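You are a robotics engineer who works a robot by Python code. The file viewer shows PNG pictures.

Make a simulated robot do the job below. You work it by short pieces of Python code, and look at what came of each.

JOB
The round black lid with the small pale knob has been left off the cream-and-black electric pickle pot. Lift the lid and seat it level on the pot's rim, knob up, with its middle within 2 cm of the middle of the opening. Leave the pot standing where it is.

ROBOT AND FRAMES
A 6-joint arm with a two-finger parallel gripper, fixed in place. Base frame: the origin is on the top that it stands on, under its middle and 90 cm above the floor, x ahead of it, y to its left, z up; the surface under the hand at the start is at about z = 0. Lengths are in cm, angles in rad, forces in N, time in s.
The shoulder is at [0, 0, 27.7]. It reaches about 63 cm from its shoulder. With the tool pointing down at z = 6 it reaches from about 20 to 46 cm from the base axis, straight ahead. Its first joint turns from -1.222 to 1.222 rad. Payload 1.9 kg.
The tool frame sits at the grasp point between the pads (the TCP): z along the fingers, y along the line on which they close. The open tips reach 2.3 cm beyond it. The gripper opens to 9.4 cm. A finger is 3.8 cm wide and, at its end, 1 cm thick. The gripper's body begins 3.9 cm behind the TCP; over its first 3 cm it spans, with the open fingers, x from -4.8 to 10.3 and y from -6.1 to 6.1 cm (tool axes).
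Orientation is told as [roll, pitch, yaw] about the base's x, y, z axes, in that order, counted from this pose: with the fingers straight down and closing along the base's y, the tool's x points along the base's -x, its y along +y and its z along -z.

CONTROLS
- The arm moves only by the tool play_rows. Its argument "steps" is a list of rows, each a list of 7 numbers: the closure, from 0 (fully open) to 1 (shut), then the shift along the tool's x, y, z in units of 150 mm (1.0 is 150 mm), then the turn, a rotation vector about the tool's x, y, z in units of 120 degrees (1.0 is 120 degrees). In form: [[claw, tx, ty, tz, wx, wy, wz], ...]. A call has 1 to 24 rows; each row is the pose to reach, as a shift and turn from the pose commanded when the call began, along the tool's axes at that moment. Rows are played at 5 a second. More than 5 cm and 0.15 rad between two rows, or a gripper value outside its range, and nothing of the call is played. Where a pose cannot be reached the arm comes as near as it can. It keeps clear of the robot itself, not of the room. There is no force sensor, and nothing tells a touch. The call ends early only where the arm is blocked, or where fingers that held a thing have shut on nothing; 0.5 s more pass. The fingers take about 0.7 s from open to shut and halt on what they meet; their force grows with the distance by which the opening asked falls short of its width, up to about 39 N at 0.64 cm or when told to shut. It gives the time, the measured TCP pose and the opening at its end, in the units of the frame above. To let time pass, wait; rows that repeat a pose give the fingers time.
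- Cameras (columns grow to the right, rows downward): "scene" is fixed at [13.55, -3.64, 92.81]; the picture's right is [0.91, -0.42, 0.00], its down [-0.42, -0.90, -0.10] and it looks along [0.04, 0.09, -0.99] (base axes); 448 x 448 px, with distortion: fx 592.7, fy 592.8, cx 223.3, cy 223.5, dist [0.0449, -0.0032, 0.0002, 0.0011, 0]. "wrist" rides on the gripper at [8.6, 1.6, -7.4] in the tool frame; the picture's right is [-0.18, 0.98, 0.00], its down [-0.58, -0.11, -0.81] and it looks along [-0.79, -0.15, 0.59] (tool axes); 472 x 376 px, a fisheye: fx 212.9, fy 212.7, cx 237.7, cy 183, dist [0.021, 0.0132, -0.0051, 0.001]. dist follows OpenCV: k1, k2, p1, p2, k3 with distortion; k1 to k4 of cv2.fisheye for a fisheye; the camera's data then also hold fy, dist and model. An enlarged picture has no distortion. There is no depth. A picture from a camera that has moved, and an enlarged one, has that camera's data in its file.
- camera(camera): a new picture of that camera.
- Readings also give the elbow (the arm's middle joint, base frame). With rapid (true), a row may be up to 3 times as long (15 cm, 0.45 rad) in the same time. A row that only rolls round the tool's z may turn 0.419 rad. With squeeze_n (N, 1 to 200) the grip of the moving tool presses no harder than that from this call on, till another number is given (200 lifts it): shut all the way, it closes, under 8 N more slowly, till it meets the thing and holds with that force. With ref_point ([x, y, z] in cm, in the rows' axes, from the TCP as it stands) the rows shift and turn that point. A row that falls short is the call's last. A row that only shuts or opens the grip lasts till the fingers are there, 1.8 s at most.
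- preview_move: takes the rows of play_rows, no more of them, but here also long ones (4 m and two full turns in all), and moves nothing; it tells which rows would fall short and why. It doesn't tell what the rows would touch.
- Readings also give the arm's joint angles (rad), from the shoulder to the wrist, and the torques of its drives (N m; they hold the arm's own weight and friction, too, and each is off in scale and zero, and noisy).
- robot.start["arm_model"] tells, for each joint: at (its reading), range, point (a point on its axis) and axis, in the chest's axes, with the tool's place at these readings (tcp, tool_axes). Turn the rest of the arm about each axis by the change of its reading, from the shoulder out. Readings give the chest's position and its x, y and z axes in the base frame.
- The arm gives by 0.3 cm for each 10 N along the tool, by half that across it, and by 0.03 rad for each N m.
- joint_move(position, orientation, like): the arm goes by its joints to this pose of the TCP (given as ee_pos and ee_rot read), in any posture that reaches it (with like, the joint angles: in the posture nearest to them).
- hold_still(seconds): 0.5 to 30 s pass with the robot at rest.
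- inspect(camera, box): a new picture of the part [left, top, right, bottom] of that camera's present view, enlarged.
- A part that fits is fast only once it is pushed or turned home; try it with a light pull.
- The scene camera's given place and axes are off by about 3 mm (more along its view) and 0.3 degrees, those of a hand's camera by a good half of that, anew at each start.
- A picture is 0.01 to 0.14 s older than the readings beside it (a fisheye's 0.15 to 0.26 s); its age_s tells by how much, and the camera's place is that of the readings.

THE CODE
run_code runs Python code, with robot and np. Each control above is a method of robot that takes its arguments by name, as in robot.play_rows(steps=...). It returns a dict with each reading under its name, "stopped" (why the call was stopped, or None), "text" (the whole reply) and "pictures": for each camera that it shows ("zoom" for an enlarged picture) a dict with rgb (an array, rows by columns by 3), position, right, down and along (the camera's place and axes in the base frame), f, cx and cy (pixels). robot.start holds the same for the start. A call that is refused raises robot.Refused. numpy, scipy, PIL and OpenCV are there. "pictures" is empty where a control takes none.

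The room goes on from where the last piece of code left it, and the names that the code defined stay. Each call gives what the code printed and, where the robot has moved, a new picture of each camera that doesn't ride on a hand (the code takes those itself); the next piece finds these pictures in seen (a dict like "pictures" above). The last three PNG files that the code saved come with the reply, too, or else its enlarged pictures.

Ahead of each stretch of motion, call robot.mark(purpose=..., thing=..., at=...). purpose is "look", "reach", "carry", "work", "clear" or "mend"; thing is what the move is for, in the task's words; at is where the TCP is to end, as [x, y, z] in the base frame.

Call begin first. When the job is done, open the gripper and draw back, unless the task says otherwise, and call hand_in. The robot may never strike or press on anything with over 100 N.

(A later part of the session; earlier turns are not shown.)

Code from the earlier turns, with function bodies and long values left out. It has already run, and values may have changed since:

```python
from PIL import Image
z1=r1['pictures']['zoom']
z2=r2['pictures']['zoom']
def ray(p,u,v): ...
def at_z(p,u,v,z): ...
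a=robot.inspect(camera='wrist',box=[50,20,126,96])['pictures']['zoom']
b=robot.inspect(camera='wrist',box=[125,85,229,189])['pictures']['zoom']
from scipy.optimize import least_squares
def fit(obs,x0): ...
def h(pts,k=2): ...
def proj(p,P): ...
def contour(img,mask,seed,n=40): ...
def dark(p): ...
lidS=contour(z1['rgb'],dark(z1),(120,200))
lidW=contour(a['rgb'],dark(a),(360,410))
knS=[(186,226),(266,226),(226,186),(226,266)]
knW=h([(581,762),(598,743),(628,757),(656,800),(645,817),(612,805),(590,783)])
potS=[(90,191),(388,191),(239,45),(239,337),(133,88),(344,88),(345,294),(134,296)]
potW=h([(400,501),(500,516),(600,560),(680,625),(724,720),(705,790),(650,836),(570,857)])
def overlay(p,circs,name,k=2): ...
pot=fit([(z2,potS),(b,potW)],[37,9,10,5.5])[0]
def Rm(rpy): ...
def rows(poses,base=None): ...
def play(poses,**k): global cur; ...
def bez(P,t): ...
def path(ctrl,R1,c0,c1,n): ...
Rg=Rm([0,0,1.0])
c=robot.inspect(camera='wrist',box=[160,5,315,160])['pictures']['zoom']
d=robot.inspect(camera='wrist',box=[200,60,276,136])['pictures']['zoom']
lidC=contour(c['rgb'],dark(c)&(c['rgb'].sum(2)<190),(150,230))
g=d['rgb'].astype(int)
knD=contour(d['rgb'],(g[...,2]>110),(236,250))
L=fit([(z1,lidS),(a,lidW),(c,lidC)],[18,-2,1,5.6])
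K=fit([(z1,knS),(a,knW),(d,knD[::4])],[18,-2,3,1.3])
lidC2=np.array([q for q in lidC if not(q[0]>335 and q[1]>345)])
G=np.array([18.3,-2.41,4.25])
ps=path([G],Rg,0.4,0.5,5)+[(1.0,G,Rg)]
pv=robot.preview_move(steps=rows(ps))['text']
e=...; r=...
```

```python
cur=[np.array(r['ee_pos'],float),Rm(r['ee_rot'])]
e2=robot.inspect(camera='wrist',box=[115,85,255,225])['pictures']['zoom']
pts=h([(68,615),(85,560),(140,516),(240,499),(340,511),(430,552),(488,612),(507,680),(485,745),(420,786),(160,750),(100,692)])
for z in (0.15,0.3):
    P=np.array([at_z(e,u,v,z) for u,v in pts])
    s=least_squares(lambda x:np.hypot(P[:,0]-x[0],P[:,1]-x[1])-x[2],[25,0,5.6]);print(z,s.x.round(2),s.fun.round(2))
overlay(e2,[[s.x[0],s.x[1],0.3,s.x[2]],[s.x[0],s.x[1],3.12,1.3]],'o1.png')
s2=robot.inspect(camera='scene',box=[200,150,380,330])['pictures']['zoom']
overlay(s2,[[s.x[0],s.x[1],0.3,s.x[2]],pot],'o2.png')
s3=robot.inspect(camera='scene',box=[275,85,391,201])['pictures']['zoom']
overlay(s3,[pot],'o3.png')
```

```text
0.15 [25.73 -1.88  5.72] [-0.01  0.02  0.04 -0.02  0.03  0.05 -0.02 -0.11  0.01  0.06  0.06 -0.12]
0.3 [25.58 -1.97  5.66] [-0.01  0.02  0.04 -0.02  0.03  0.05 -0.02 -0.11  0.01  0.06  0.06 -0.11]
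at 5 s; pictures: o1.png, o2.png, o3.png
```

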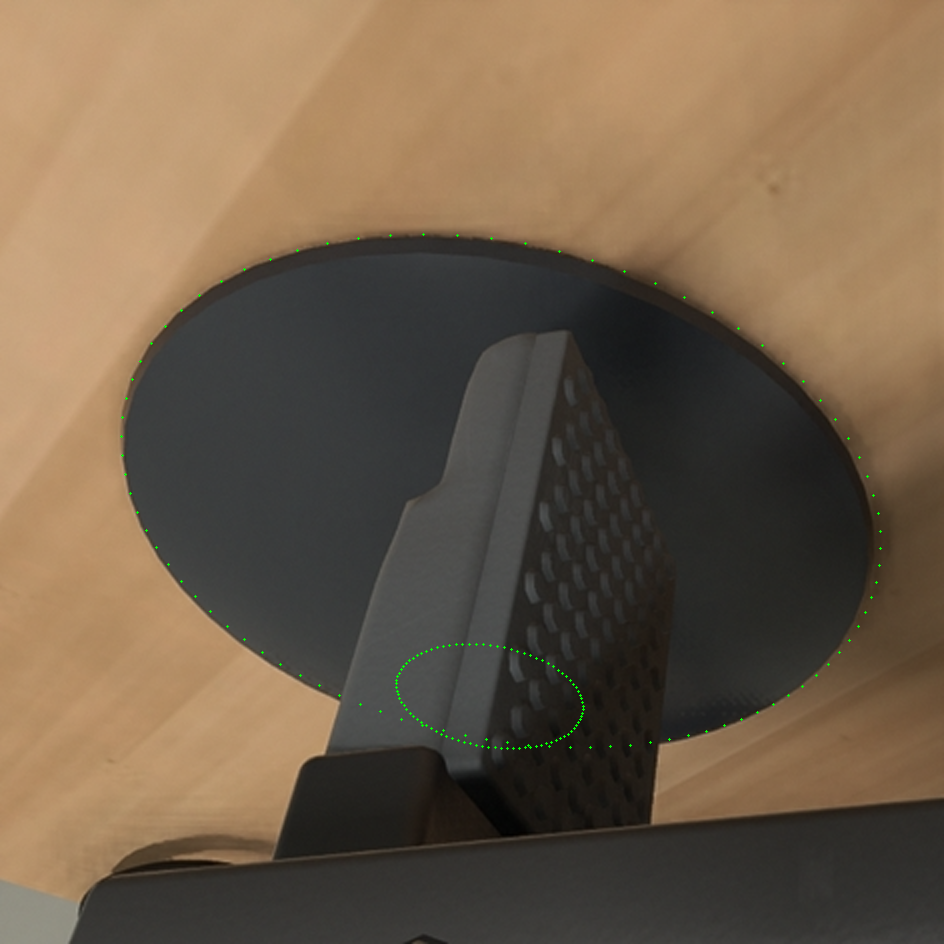

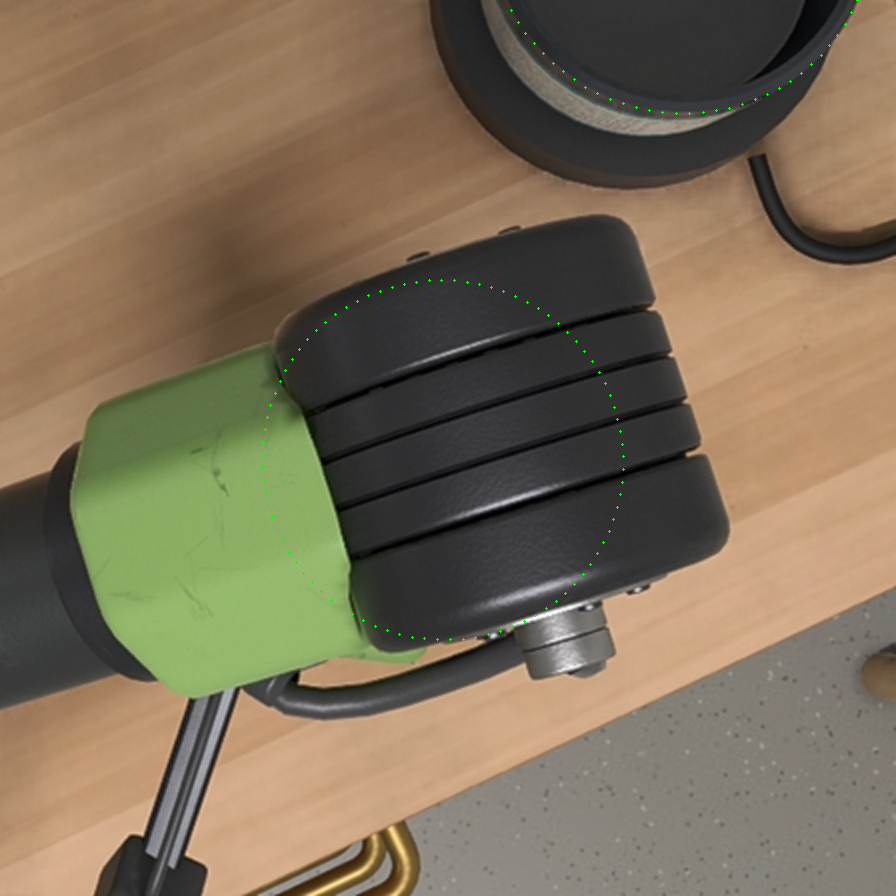

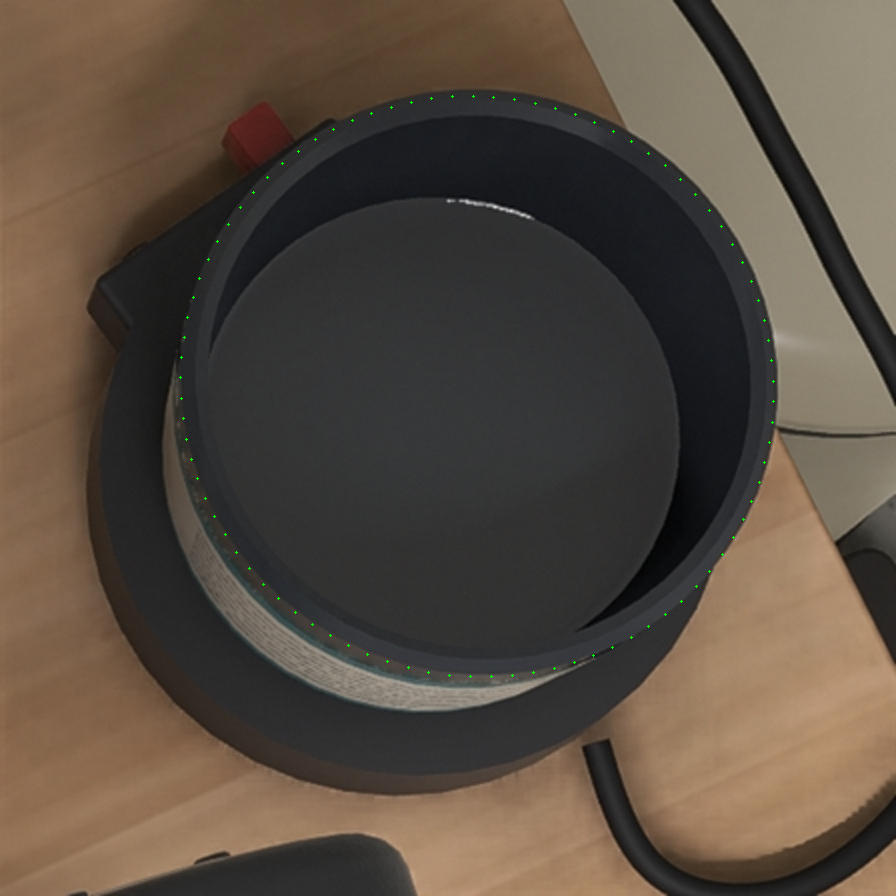

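```python
ps=path([[19,-2.4,9],[23,-2.1,9],[25.6,-1.95,7.8]],Rg,0.5,0.4,7)
pv=robot.preview_move(steps=rows(ps))['text'];print(pv)
if 'every row' in pv:
    robot.mark(purpose='mend',thing="the lid's knob",at=[25.6,-1.95,7.8])
    r=play(ps)
    w=robot.camera(camera='wrist')['pictures']['wrist']
    Image.fromarray(w['rgb']).resize((944,752),Image.LANCZOS).save('w.png')
    e=robot.inspect(camera='wrist',box=[150,10,325,185])['pictures']['zoom']
    overlay(e,[[25.6,-1.95,0.3,5.64],[25.6,-1.95,3.12,1.3]],'o1.png')
```

```text
every row is in reach
clock: 7.5
ee_pos: [25.38, -1.98, 7.9]
ee_rot: [-0.004, 0.001, 1.005]
width: 5.74
joint angles: [0.077, 0.782, 0.0, 2.199, -0.059, 0.182, -1.112]
joint torques: [-0.35, -7.03, -0.56, -0.17, 0.07, -0.15, 0.07]
elbow: [19.94, -1.53, 44.29]
joints allow a turn about the tool's z of: [4.189, -1.92]
chest position: [0.13, -0.04, 27.8]
chest axes: [[1.0, 0.0, 0.0], [0.0, 1.0, 0.0], [0.0, 0.0, 1.0]] 
stopped: None
at 8 s; pictures: scene, w.png, o1.png
```

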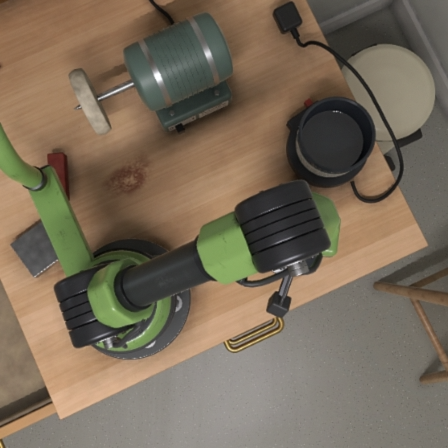

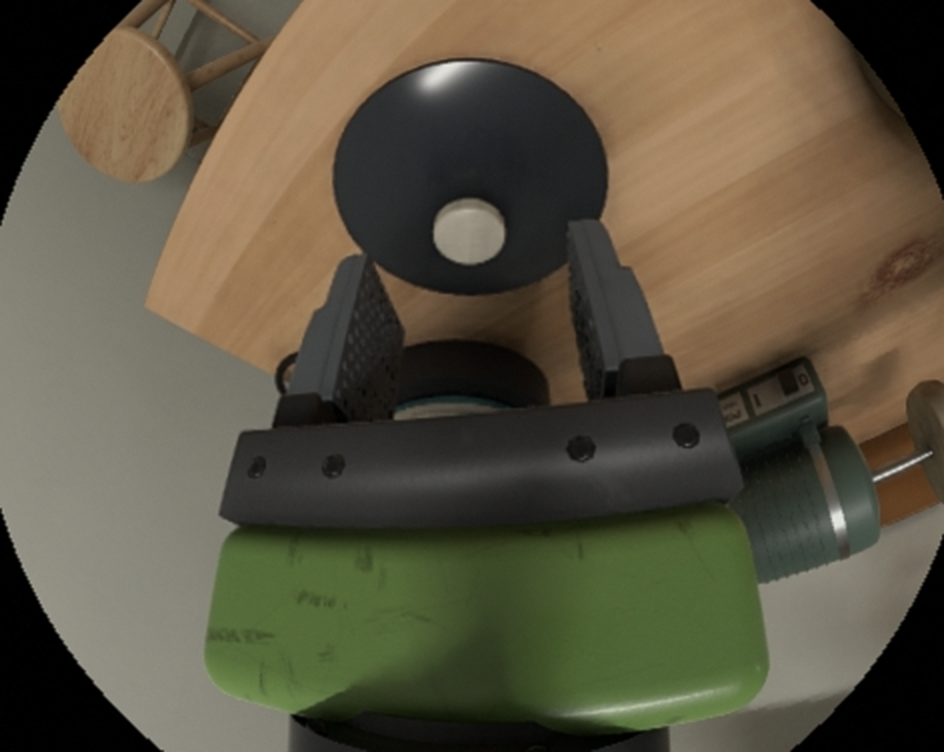

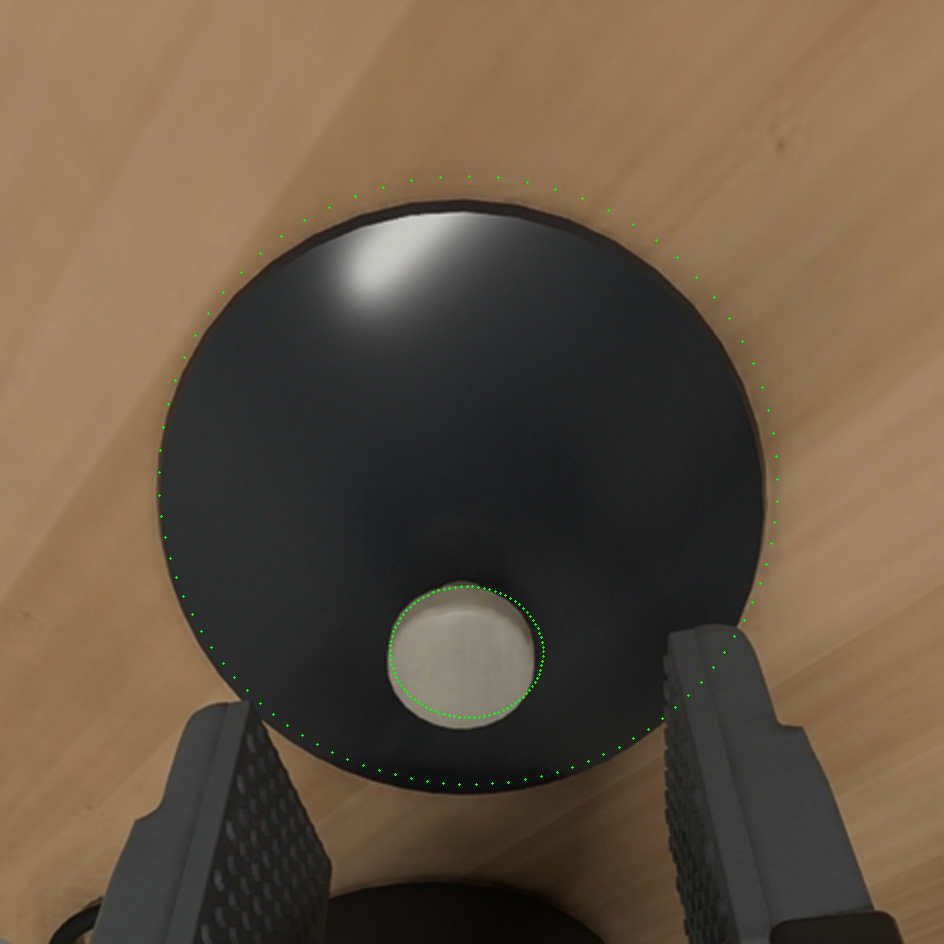

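```python
def circ(p,pts,z,x0):
    P=np.array([at_z(p,u,v,z) for u,v in pts])
    return least_squares(lambda x:np.hypot(P[:,0]-x[0],P[:,1]-x[1])-x[2],x0).x
cl=circ(e,h([(157,490),(462,199),(767,490),(462,795),(246,283),(678,284),(200,652),(620,752)]),0.1,[25,-2,5.6])
ck=circ(e,h([(387,665),(535,665),(461,729),(461,603)]),3.1,[25,-2,1.3])
print(cl,ck)
xy=(cl[:2]+ck[:2])/2
G=np.array([xy[0],xy[1],4.2])
ps=path([[xy[0],xy[1],6],G],Rg,0.4,0.48,5)+[(1.0,G,Rg)]
pv=robot.preview_move(steps=rows(ps))['text'];print(pv)
if 'every row' in pv and np.linalg.norm(xy-[25.6,-1.95])<0.8:
    robot.mark(purpose='reach',thing="the lid's knob",at=list(G))
    r=play(ps,squeeze_n=28); rg=r
    w=robot.camera(camera='wrist')['pictures']['wrist']; w2=w
    Image.fromarray(w['rgb']).resize((944,752),Image.LANCZOS).save('w.png')
    eg=robot.inspect(camera='wrist',box=[130,20,340,230])['pictures']['zoom']
    overlay(eg,[[*xy,0.1,5.64],[*xy,3.12,1.3]],'o1.png')
```

```text
[25.97947684 -1.72870318  5.76344514] [25.87619506 -1.79679956  1.28516596]
every row is in reach
clock: 10.0
ee_pos: [25.77, -1.66, 4.24]
ee_rot: [-0.002, 0.001, 1.005]
width: 2.45
joint angles: [0.065, 0.934, 0.0, 2.149, -0.052, 0.066, -1.049]
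joint torques: [-0.32, -7.3, -0.25, -0.33, -0.03, -0.04, 0.03]
elbow: [22.01, -1.71, 41.36]
joints allow a turn about the tool's z of: [4.363, -2.094]
chest position: [0.13, -0.04, 27.8]
chest axes: [[1.0, 0.0, 0.0], [0.0, 1.0, 0.0], [0.0, 0.0, 1.0]] 
stopped: None
at 10 s; pictures: scene, w.png, o1.png
```

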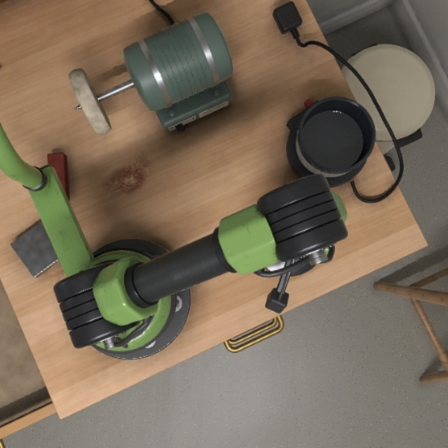

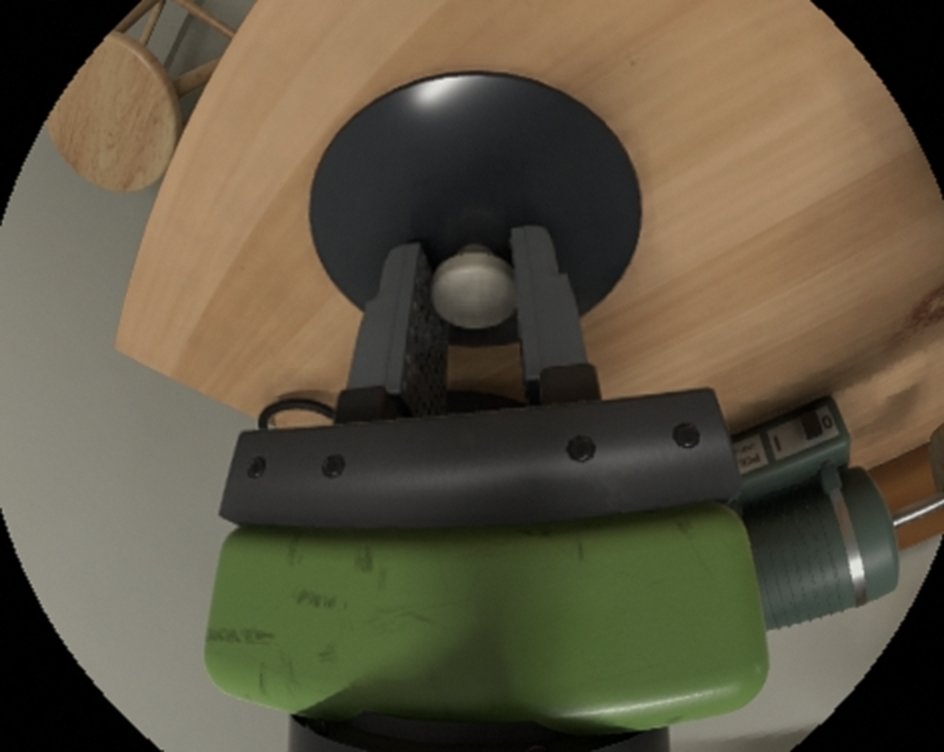

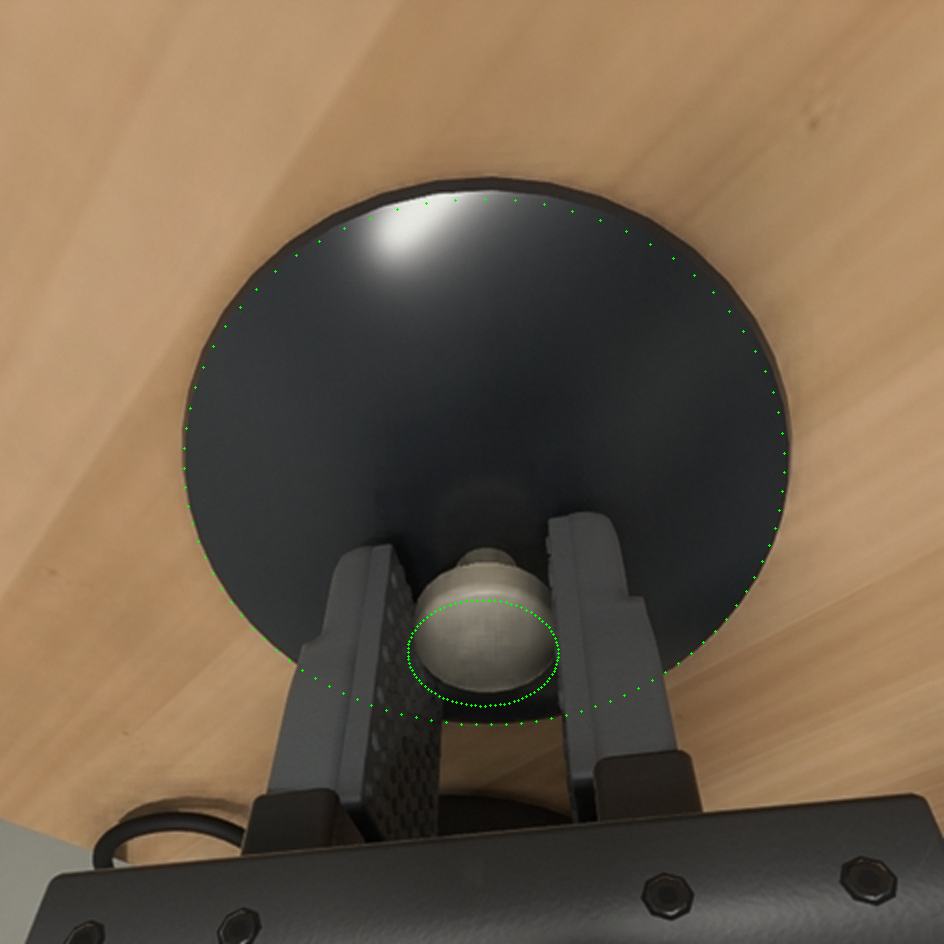

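```python
cl=circ(eg,h([(182,440),(486,177),(791,440),(486,722),(268,260),(705,260),(250,626),(720,628)]),0.15,[25,-2,5.6])
print(cl, cl[:2]-np.array(rg['ee_pos'][:2]))
T=np.array([37.25,8.95,16.5])
ps=path([[G[0],G[1],16],[26.5,-1.2,22],[T[0],T[1],20],T],Rg,1,1,14)
for c_,p_,_ in ps: print(p_.round(1),'gap',round(np.hypot(*(p_[:2]-pot[:2]))-11.2,1),'over',round(p_[2]-4.24-9.8,1))
pv=robot.preview_move(steps=rows(ps))['text'];print(pv)
if 'every row' in pv:
    robot.mark(purpose='carry',thing="the lid",at=[T[0],T[1],14.0])
    r=play(ps)
    w=robot.camera(camera='wrist')['pictures']['wrist']
    Image.fromarray(w['rgb']).resize((944,752),Image.LANCZOS).save('w.png')
    eh=robot.inspect(camera='wrist',box=[130,20,340,230])['pictures']['zoom']
    overlay(eh,[pot],'o1.png')
    s3=robot.inspect(camera='scene',box=[275,85,391,201])['pictures']['zoom']
    overlay(s3,[pot],'o3.png')
```

```text
[25.77283972 -1.86845074  5.67692879] [ 0.00283972 -0.20845074]
[25.9 -1.8  4.9] gap 4.2 over -9.2
[25.9 -1.7  6.7] gap 4.2 over -7.3
[26.  -1.7  9.3] gap 4.1 over -4.8
[26.3 -1.4 12.1] gap 3.7 over -1.9
[27.  -0.8 14.8] gap 2.8 over 0.8
[28.1  0.3 17.1] gap 1.3 over 3.0
[29.7  1.8 18.5] gap -0.9 over 4.5
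[31.6  3.6 19.2] gap -3.6 over 5.2
[33.6  5.5 19.2] gap -6.4 over 5.2
[35.3  7.1 18.7] gap -8.7 over 4.7
[36.5  8.2 18. ] gap -10.3 over 3.9
[37.1  8.8 17.2] gap -11.1 over 3.2
[37.2  8.9 16.7] gap -11.1 over 2.7
[37.2  9.  16.5] gap -11.0 over 2.5
every row is in reach
clock: 13.2
ee_pos: [37.17, 8.99, 16.6]
ee_rot: [-0.004, 0.001, 1.005]
width: 2.45
joint angles: [-0.237, 0.822, 0.0, 1.391, -0.297, 1.086, -1.058]
joint torques: [-0.39, -8.81, -0.35, -1.88, 0.06, -0.1, 0.09]
elbow: [20.09, 4.95, 43.38]
joints allow a turn about the tool's z of: [4.014, -1.92]
chest position: [0.13, -0.04, 27.8]
chest axes: [[1.0, 0.0, 0.0], [0.0, 1.0, 0.0], [0.0, 0.0, 1.0]] 
stopped: None
at 13 s; pictures: scene, w.png, o1.png, o3.png
```

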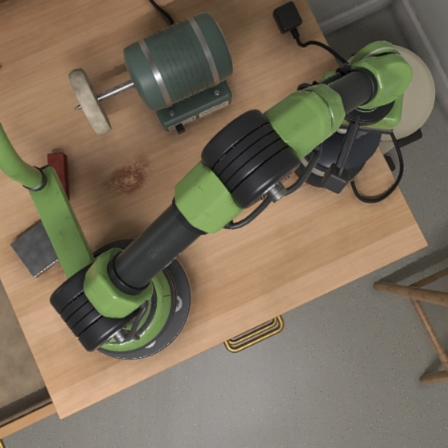

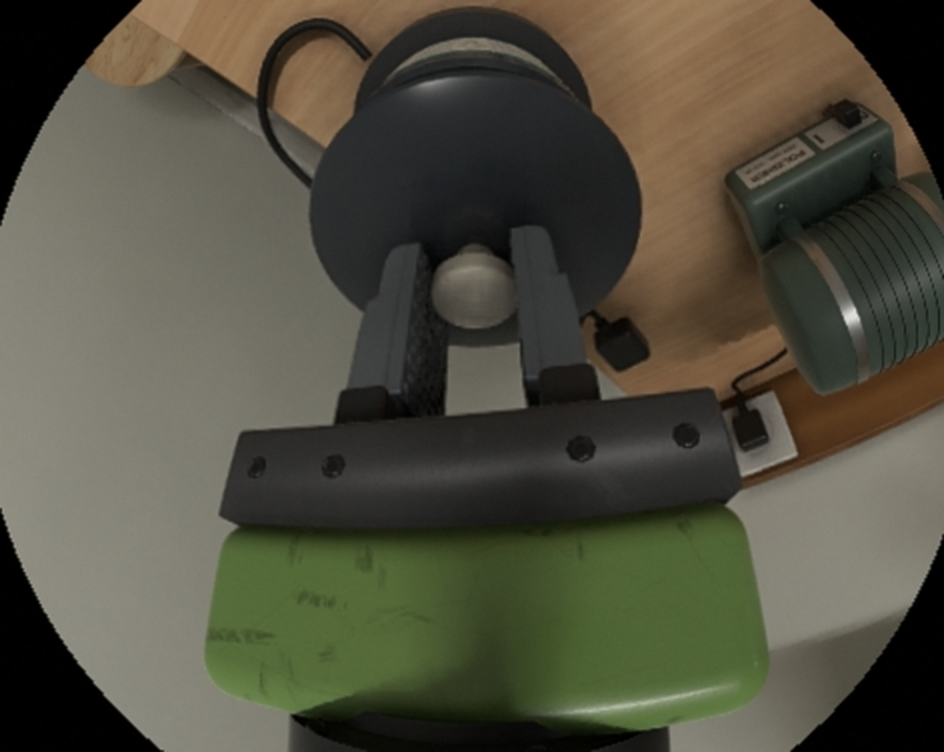

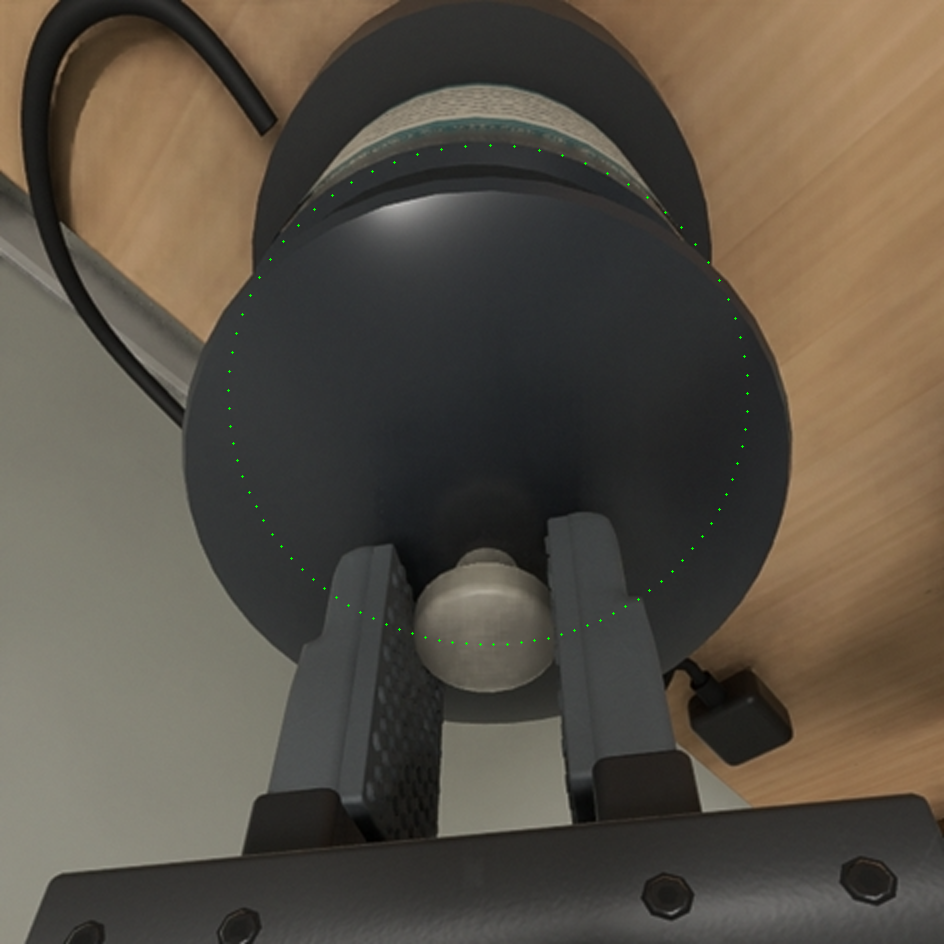

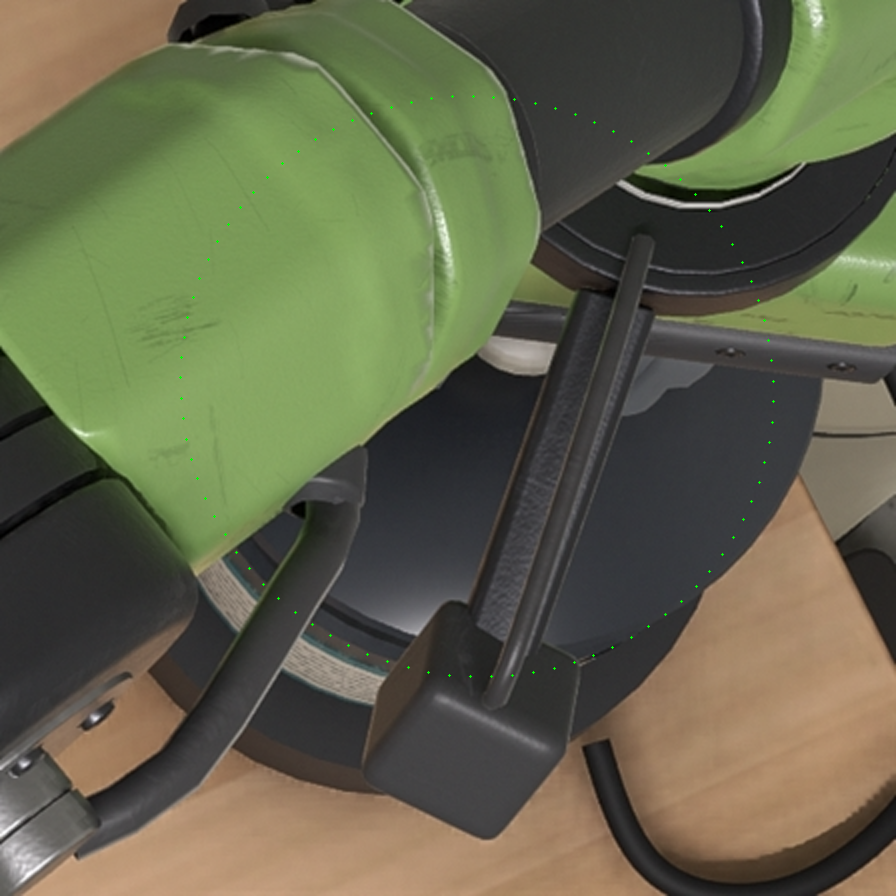

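```python
print('scene lid',circ(s3,h([(821,390),(802,472),(752,545),(700,590),(600,643),(400,635),(330,601)]),12.5,[37,9,5.6]))
print('scene pot inner',circ(z2,h([(208,380),(480,115),(752,385),(480,657),(290,192),(672,194),(672,578),(288,578)]),9.8,[37,9,5]))
rim=h([(270,258),(313,205),(395,158),(485,144),(580,163),(645,203),(690,248)])
P=np.array([at_z(eh,u,v,9.8) for u,v in rim])
print('wrist pot',least_squares(lambda x:np.hypot(P[:,0]-x[0],P[:,1]-x[1])-5.45,[37,9]).x, circ(eh,rim,9.8,[37,9,5.4]))
print('wrist lid',circ(eh,h([(182,440),(486,177),(791,440),(486,722),(268,260),(705,260),(250,626),(720,628)]),12.51,[37,9,5.6]))
print(fit([(z2,potS),(b,potW),(eh,rim)],[37,9,10,5.5])[0])
```

```text
scene lid [37.19906035  8.97806061  5.74631549]
scene pot inner [37.20167379  8.79495838  5.06218454]
wrist pot [37.21131882  8.74661296] [37.07192441  8.59258427  5.26671729]
wrist lid [37.13370137  8.75770171  5.68271527]
[37.19  8.81  9.77  5.47]
at 13 s; pictures: none, as the robot has not moved
```

```python
S=np.array([37.28,8.86,13.8])
ps=path([[S[0],S[1],15],S],Rg,1,1,5)
robot.mark(purpose='carry',thing="the lid",at=list(S))
r=play(ps)
es=robot.inspect(camera='wrist',box=[130,20,340,230])['pictures']['zoom']
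overlay(es,[pot],'o1.png')
s4=robot.inspect(camera='scene',box=[275,85,391,201])['pictures']['zoom']
overlay(s4,[pot],'o3.png')
```

```text
clock: 14.5
ee_pos: [37.09, 8.96, 13.89]
ee_rot: [-0.002, 0.002, 1.003]
width: 2.45
joint angles: [-0.236, 0.88, 0.0, 1.419, -0.265, 0.984, -1.026]
joint torques: [-0.04, -9.14, -0.16, -1.8, 0.1, -0.18, 0.02]
elbow: [21.08, 4.84, 42.25]
joints allow a turn about the tool's z of: [4.014, -1.92]
chest position: [0.13, -0.04, 27.8]
chest axes: [[1.0, 0.0, 0.0], [0.0, 1.0, 0.0], [0.0, 0.0, 1.0]] 
stopped: None
at 14 s; pictures: scene, o1.png, o3.png
```

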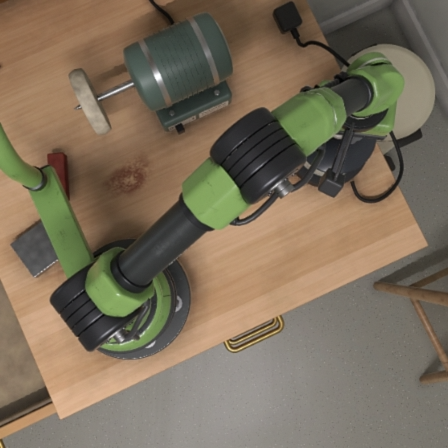

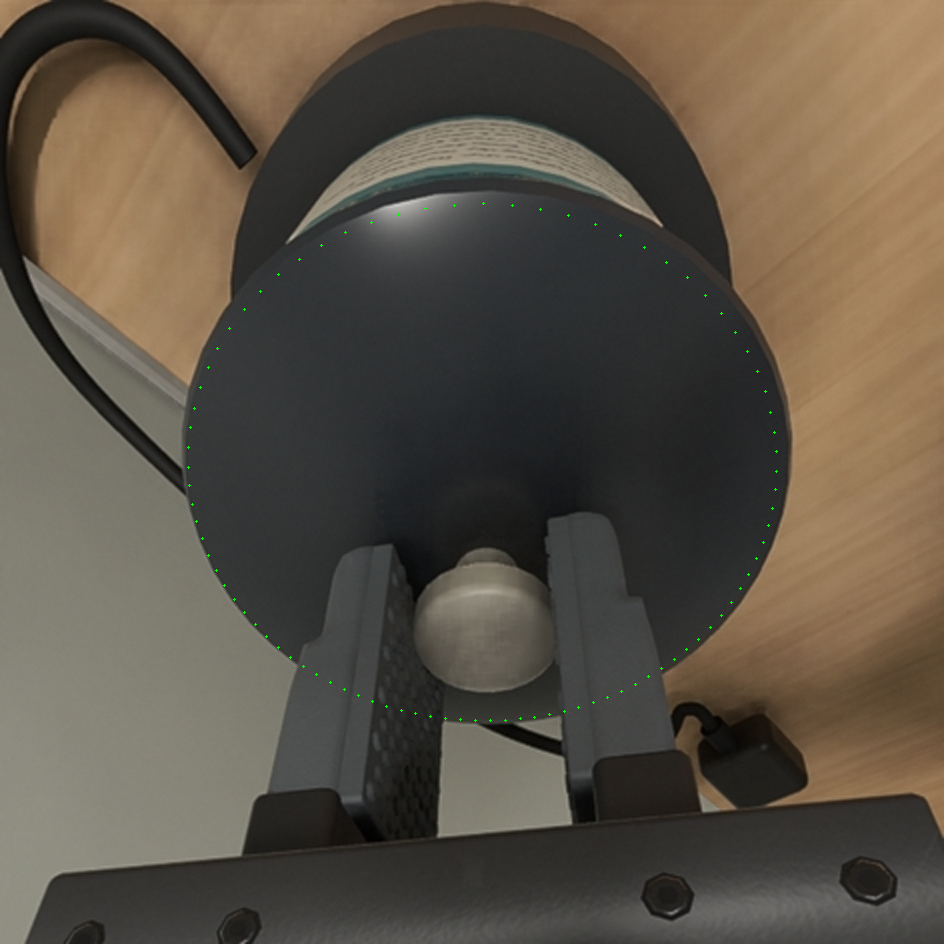

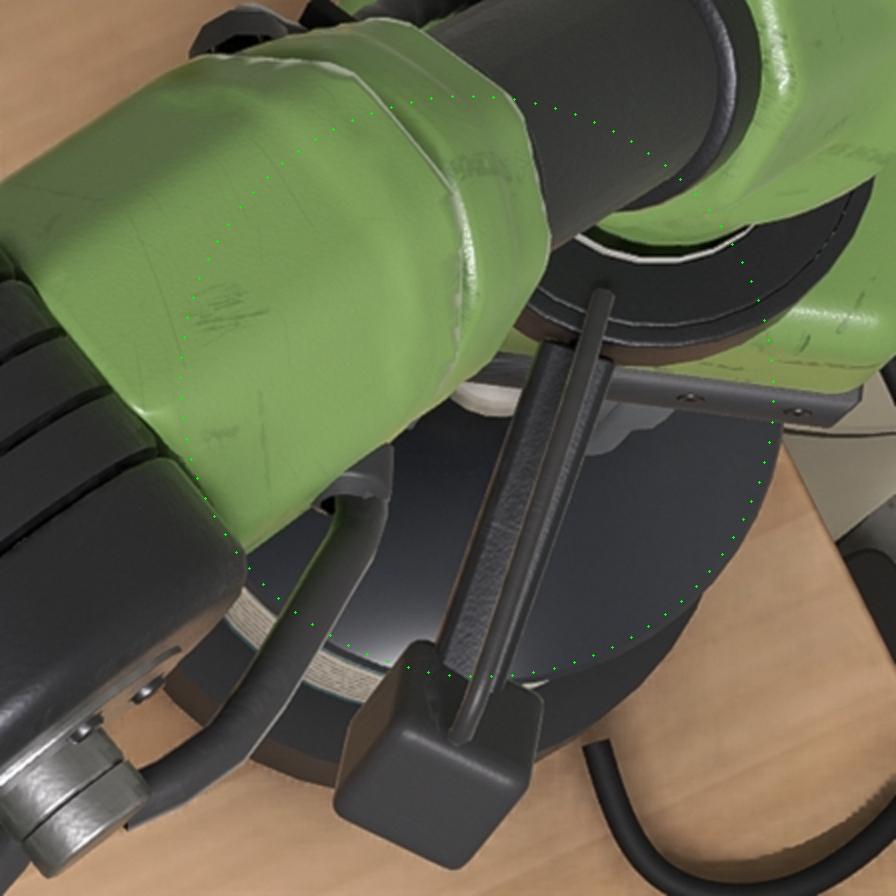

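```python
S=np.array([37.3,8.86,13.5])
robot.mark(purpose='carry',thing="the lid",at=list(S))
r=play(path([S],Rg,1,1,2))
es2=robot.inspect(camera='wrist',box=[130,20,340,230])['pictures']['zoom']
overlay(es2,[pot],'o1.png')
```

```text
clock: 15.1
ee_pos: [37.09, 8.95, 13.89]
ee_rot: [-0.004, 0.002, 1.003]
width: 2.45
joint angles: [-0.236, 0.88, 0.0, 1.419, -0.265, 0.984, -1.026]
joint torques: [-0.15, -6.12, -0.33, -1.05, -0.01, -0.3, 0.05]
elbow: [21.08, 4.84, 42.25]
joints allow a turn about the tool's z of: [4.014, -1.92]
chest position: [0.13, -0.04, 27.8]
chest axes: [[1.0, 0.0, 0.0001], [0.0, 1.0, 0.0], [-0.0001, 0.0, 1.0]] 
stopped: None
at 15 s; pictures: scene, o1.png
```

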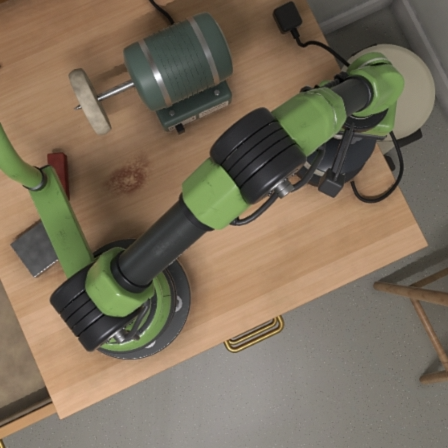

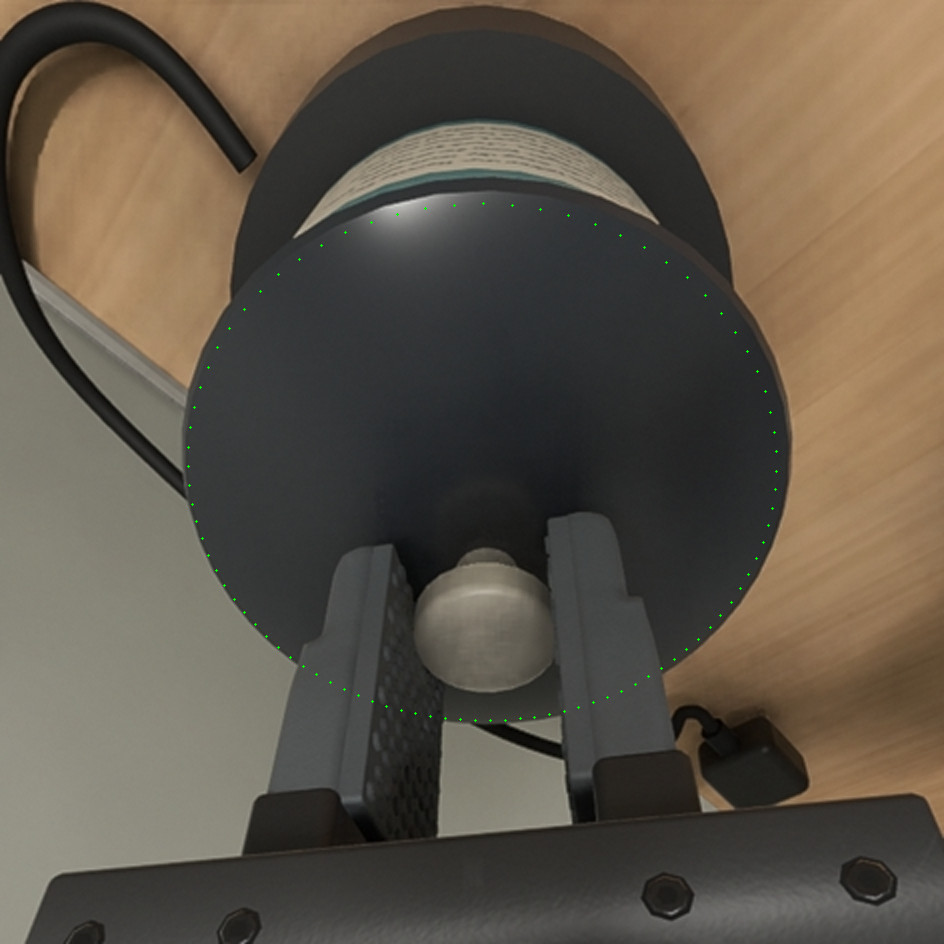

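```python
E=np.array([29,-1,25])
ps=[(0.5,S,Rg)]+path([[S[0],S[1],21],[36,7.5,25],E],Rg,0.5,0.0,10)
pv=robot.preview_move(steps=rows(ps))['text'];print(pv)
if 'every row' in pv:
    robot.mark(purpose='clear',thing="the lid",at=[float(v) for v in E])
    r=play(ps)
    w=robot.camera(camera='wrist')['pictures']['wrist']
    Image.fromarray(w['rgb']).resize((944,752),Image.LANCZOS).save('w.png')
    ef=robot.inspect(camera='wrist',box=[165,65,305,205])['pictures']['zoom']
    overlay(ef,[pot],'o1.png')
    s5=robot.inspect(camera='scene',box=[275,85,391,201])['pictures']['zoom']
    overlay(s5,[pot],'o3.png')
```

```text
every row is in reach
clock: 18.1
ee_pos: [28.7, -0.98, 25.21]
ee_rot: [-0.007, -0.001, 1.001]
width: 9.27
joint angles: [0.033, 0.328, 0.0, 1.845, -0.309, 1.126, -1.339]
joint torques: [-0.06, -5.95, -0.24, -2.23, -0.13, -0.03, 0.07]
elbow: [10.6, -0.41, 51.23]
joints allow a turn about the tool's z of: [4.363, -1.571]
chest position: [0.13, -0.04, 27.8]
chest axes: [[1.0, 0.0, 0.0], [0.0, 1.0, 0.0], [0.0, 0.0, 1.0]] 
stopped: None
at 18 s; pictures: scene, w.png, o1.png, o3.png
```

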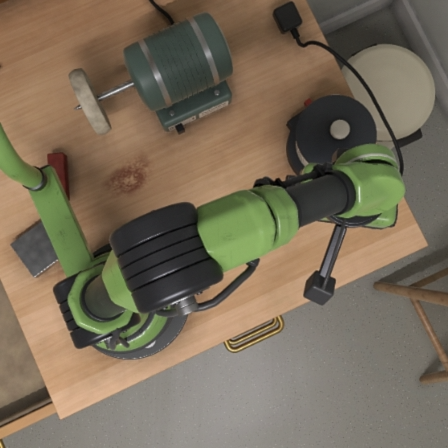

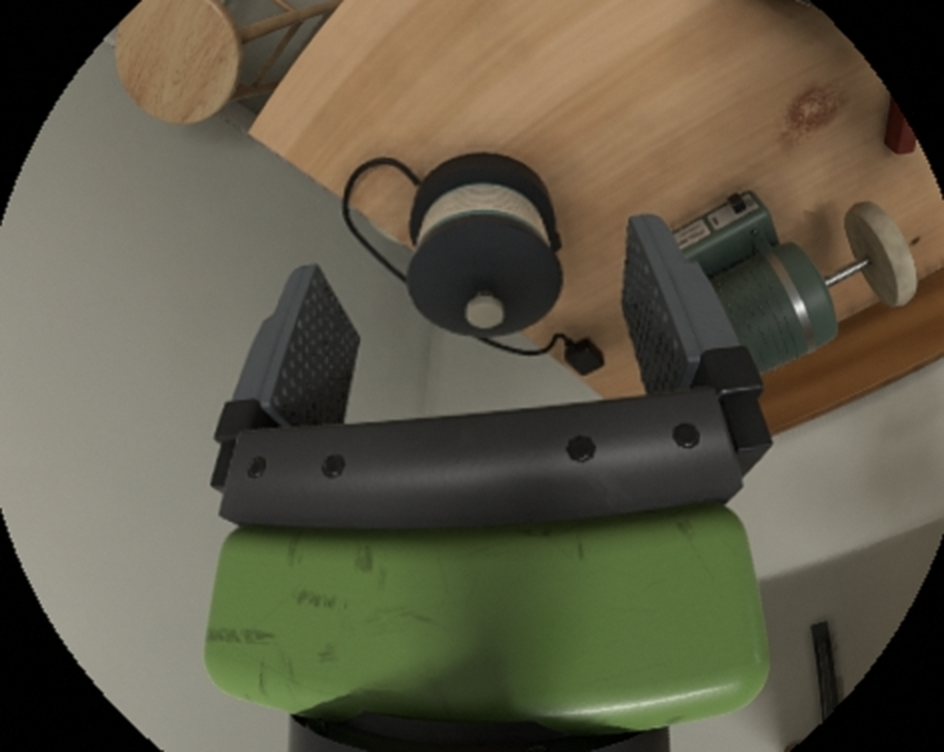

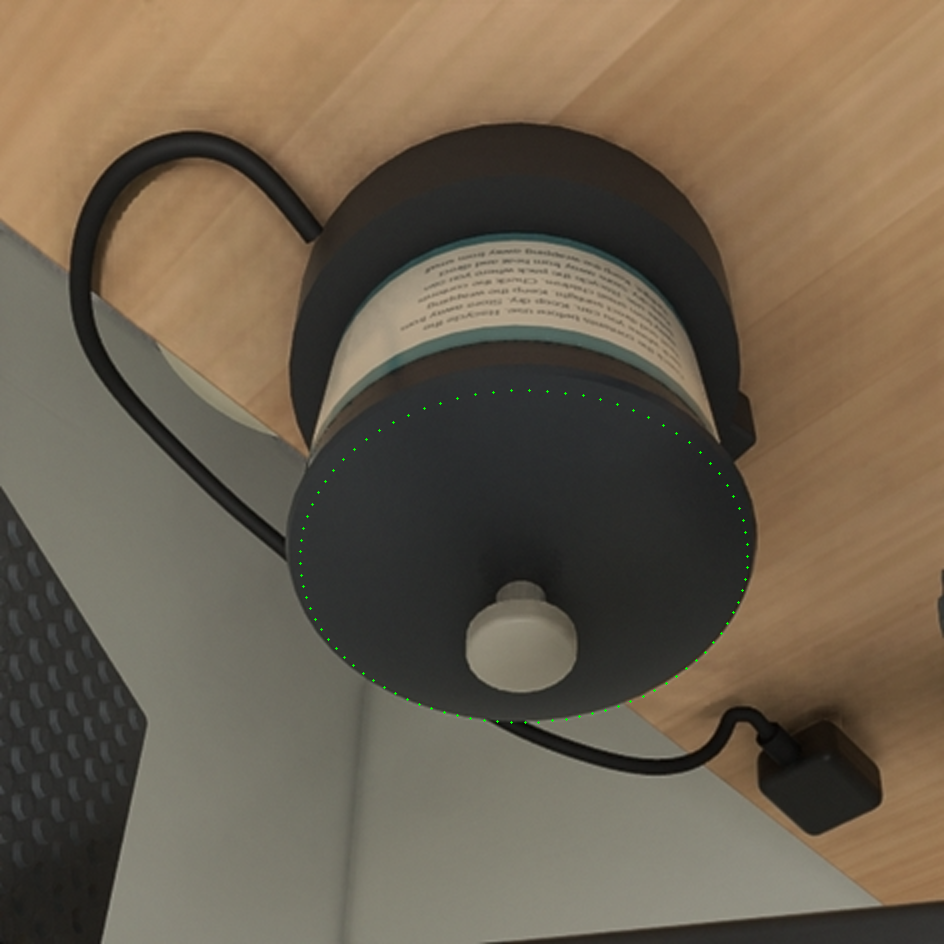

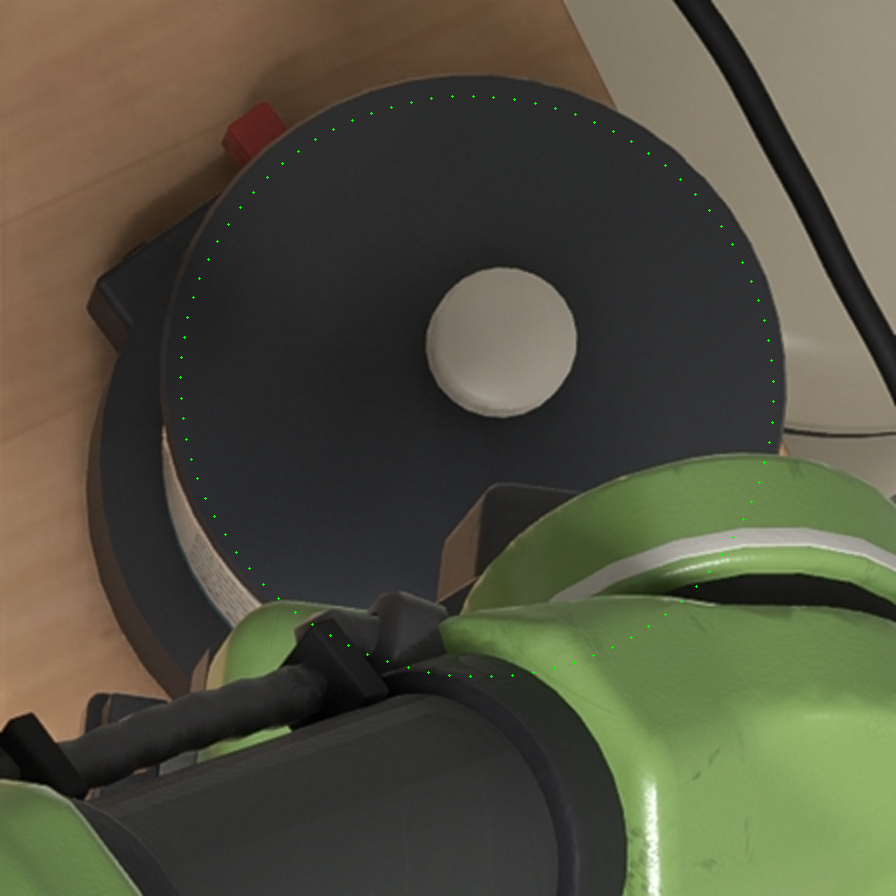

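```python
Lf=fit([(s5,h([(161,385),(472,74),(786,385),(252,165),(694,165),(205,545),(782,440)])),(ef,h([(287,545),(757,535),(522,721),(522,367),(340,655),(700,657)]))],[37,9,10,5.6])[0]
Kf=fit([(s5,h([(426,342),(577,342),(502,267),(502,417)])),(ef,h([(466,647),(577,645),(521,692),(521,606)]))],[37,9,13,1.3])[0]
print('lid',Lf,'knob',Kf,'pot',pot,'offset',np.linalg.norm(Lf[:2]-pot[:2]))
```

```text
lid [37.29  8.97  9.25  5.84] knob [37.3   8.98 11.98  1.39] pot [37.15  8.82  9.8   5.47] offset 0.20518284528683256
at 18 s; pictures: none, as the robot has not moved
```

Request:
hand_in()

```text
Handed in.
```

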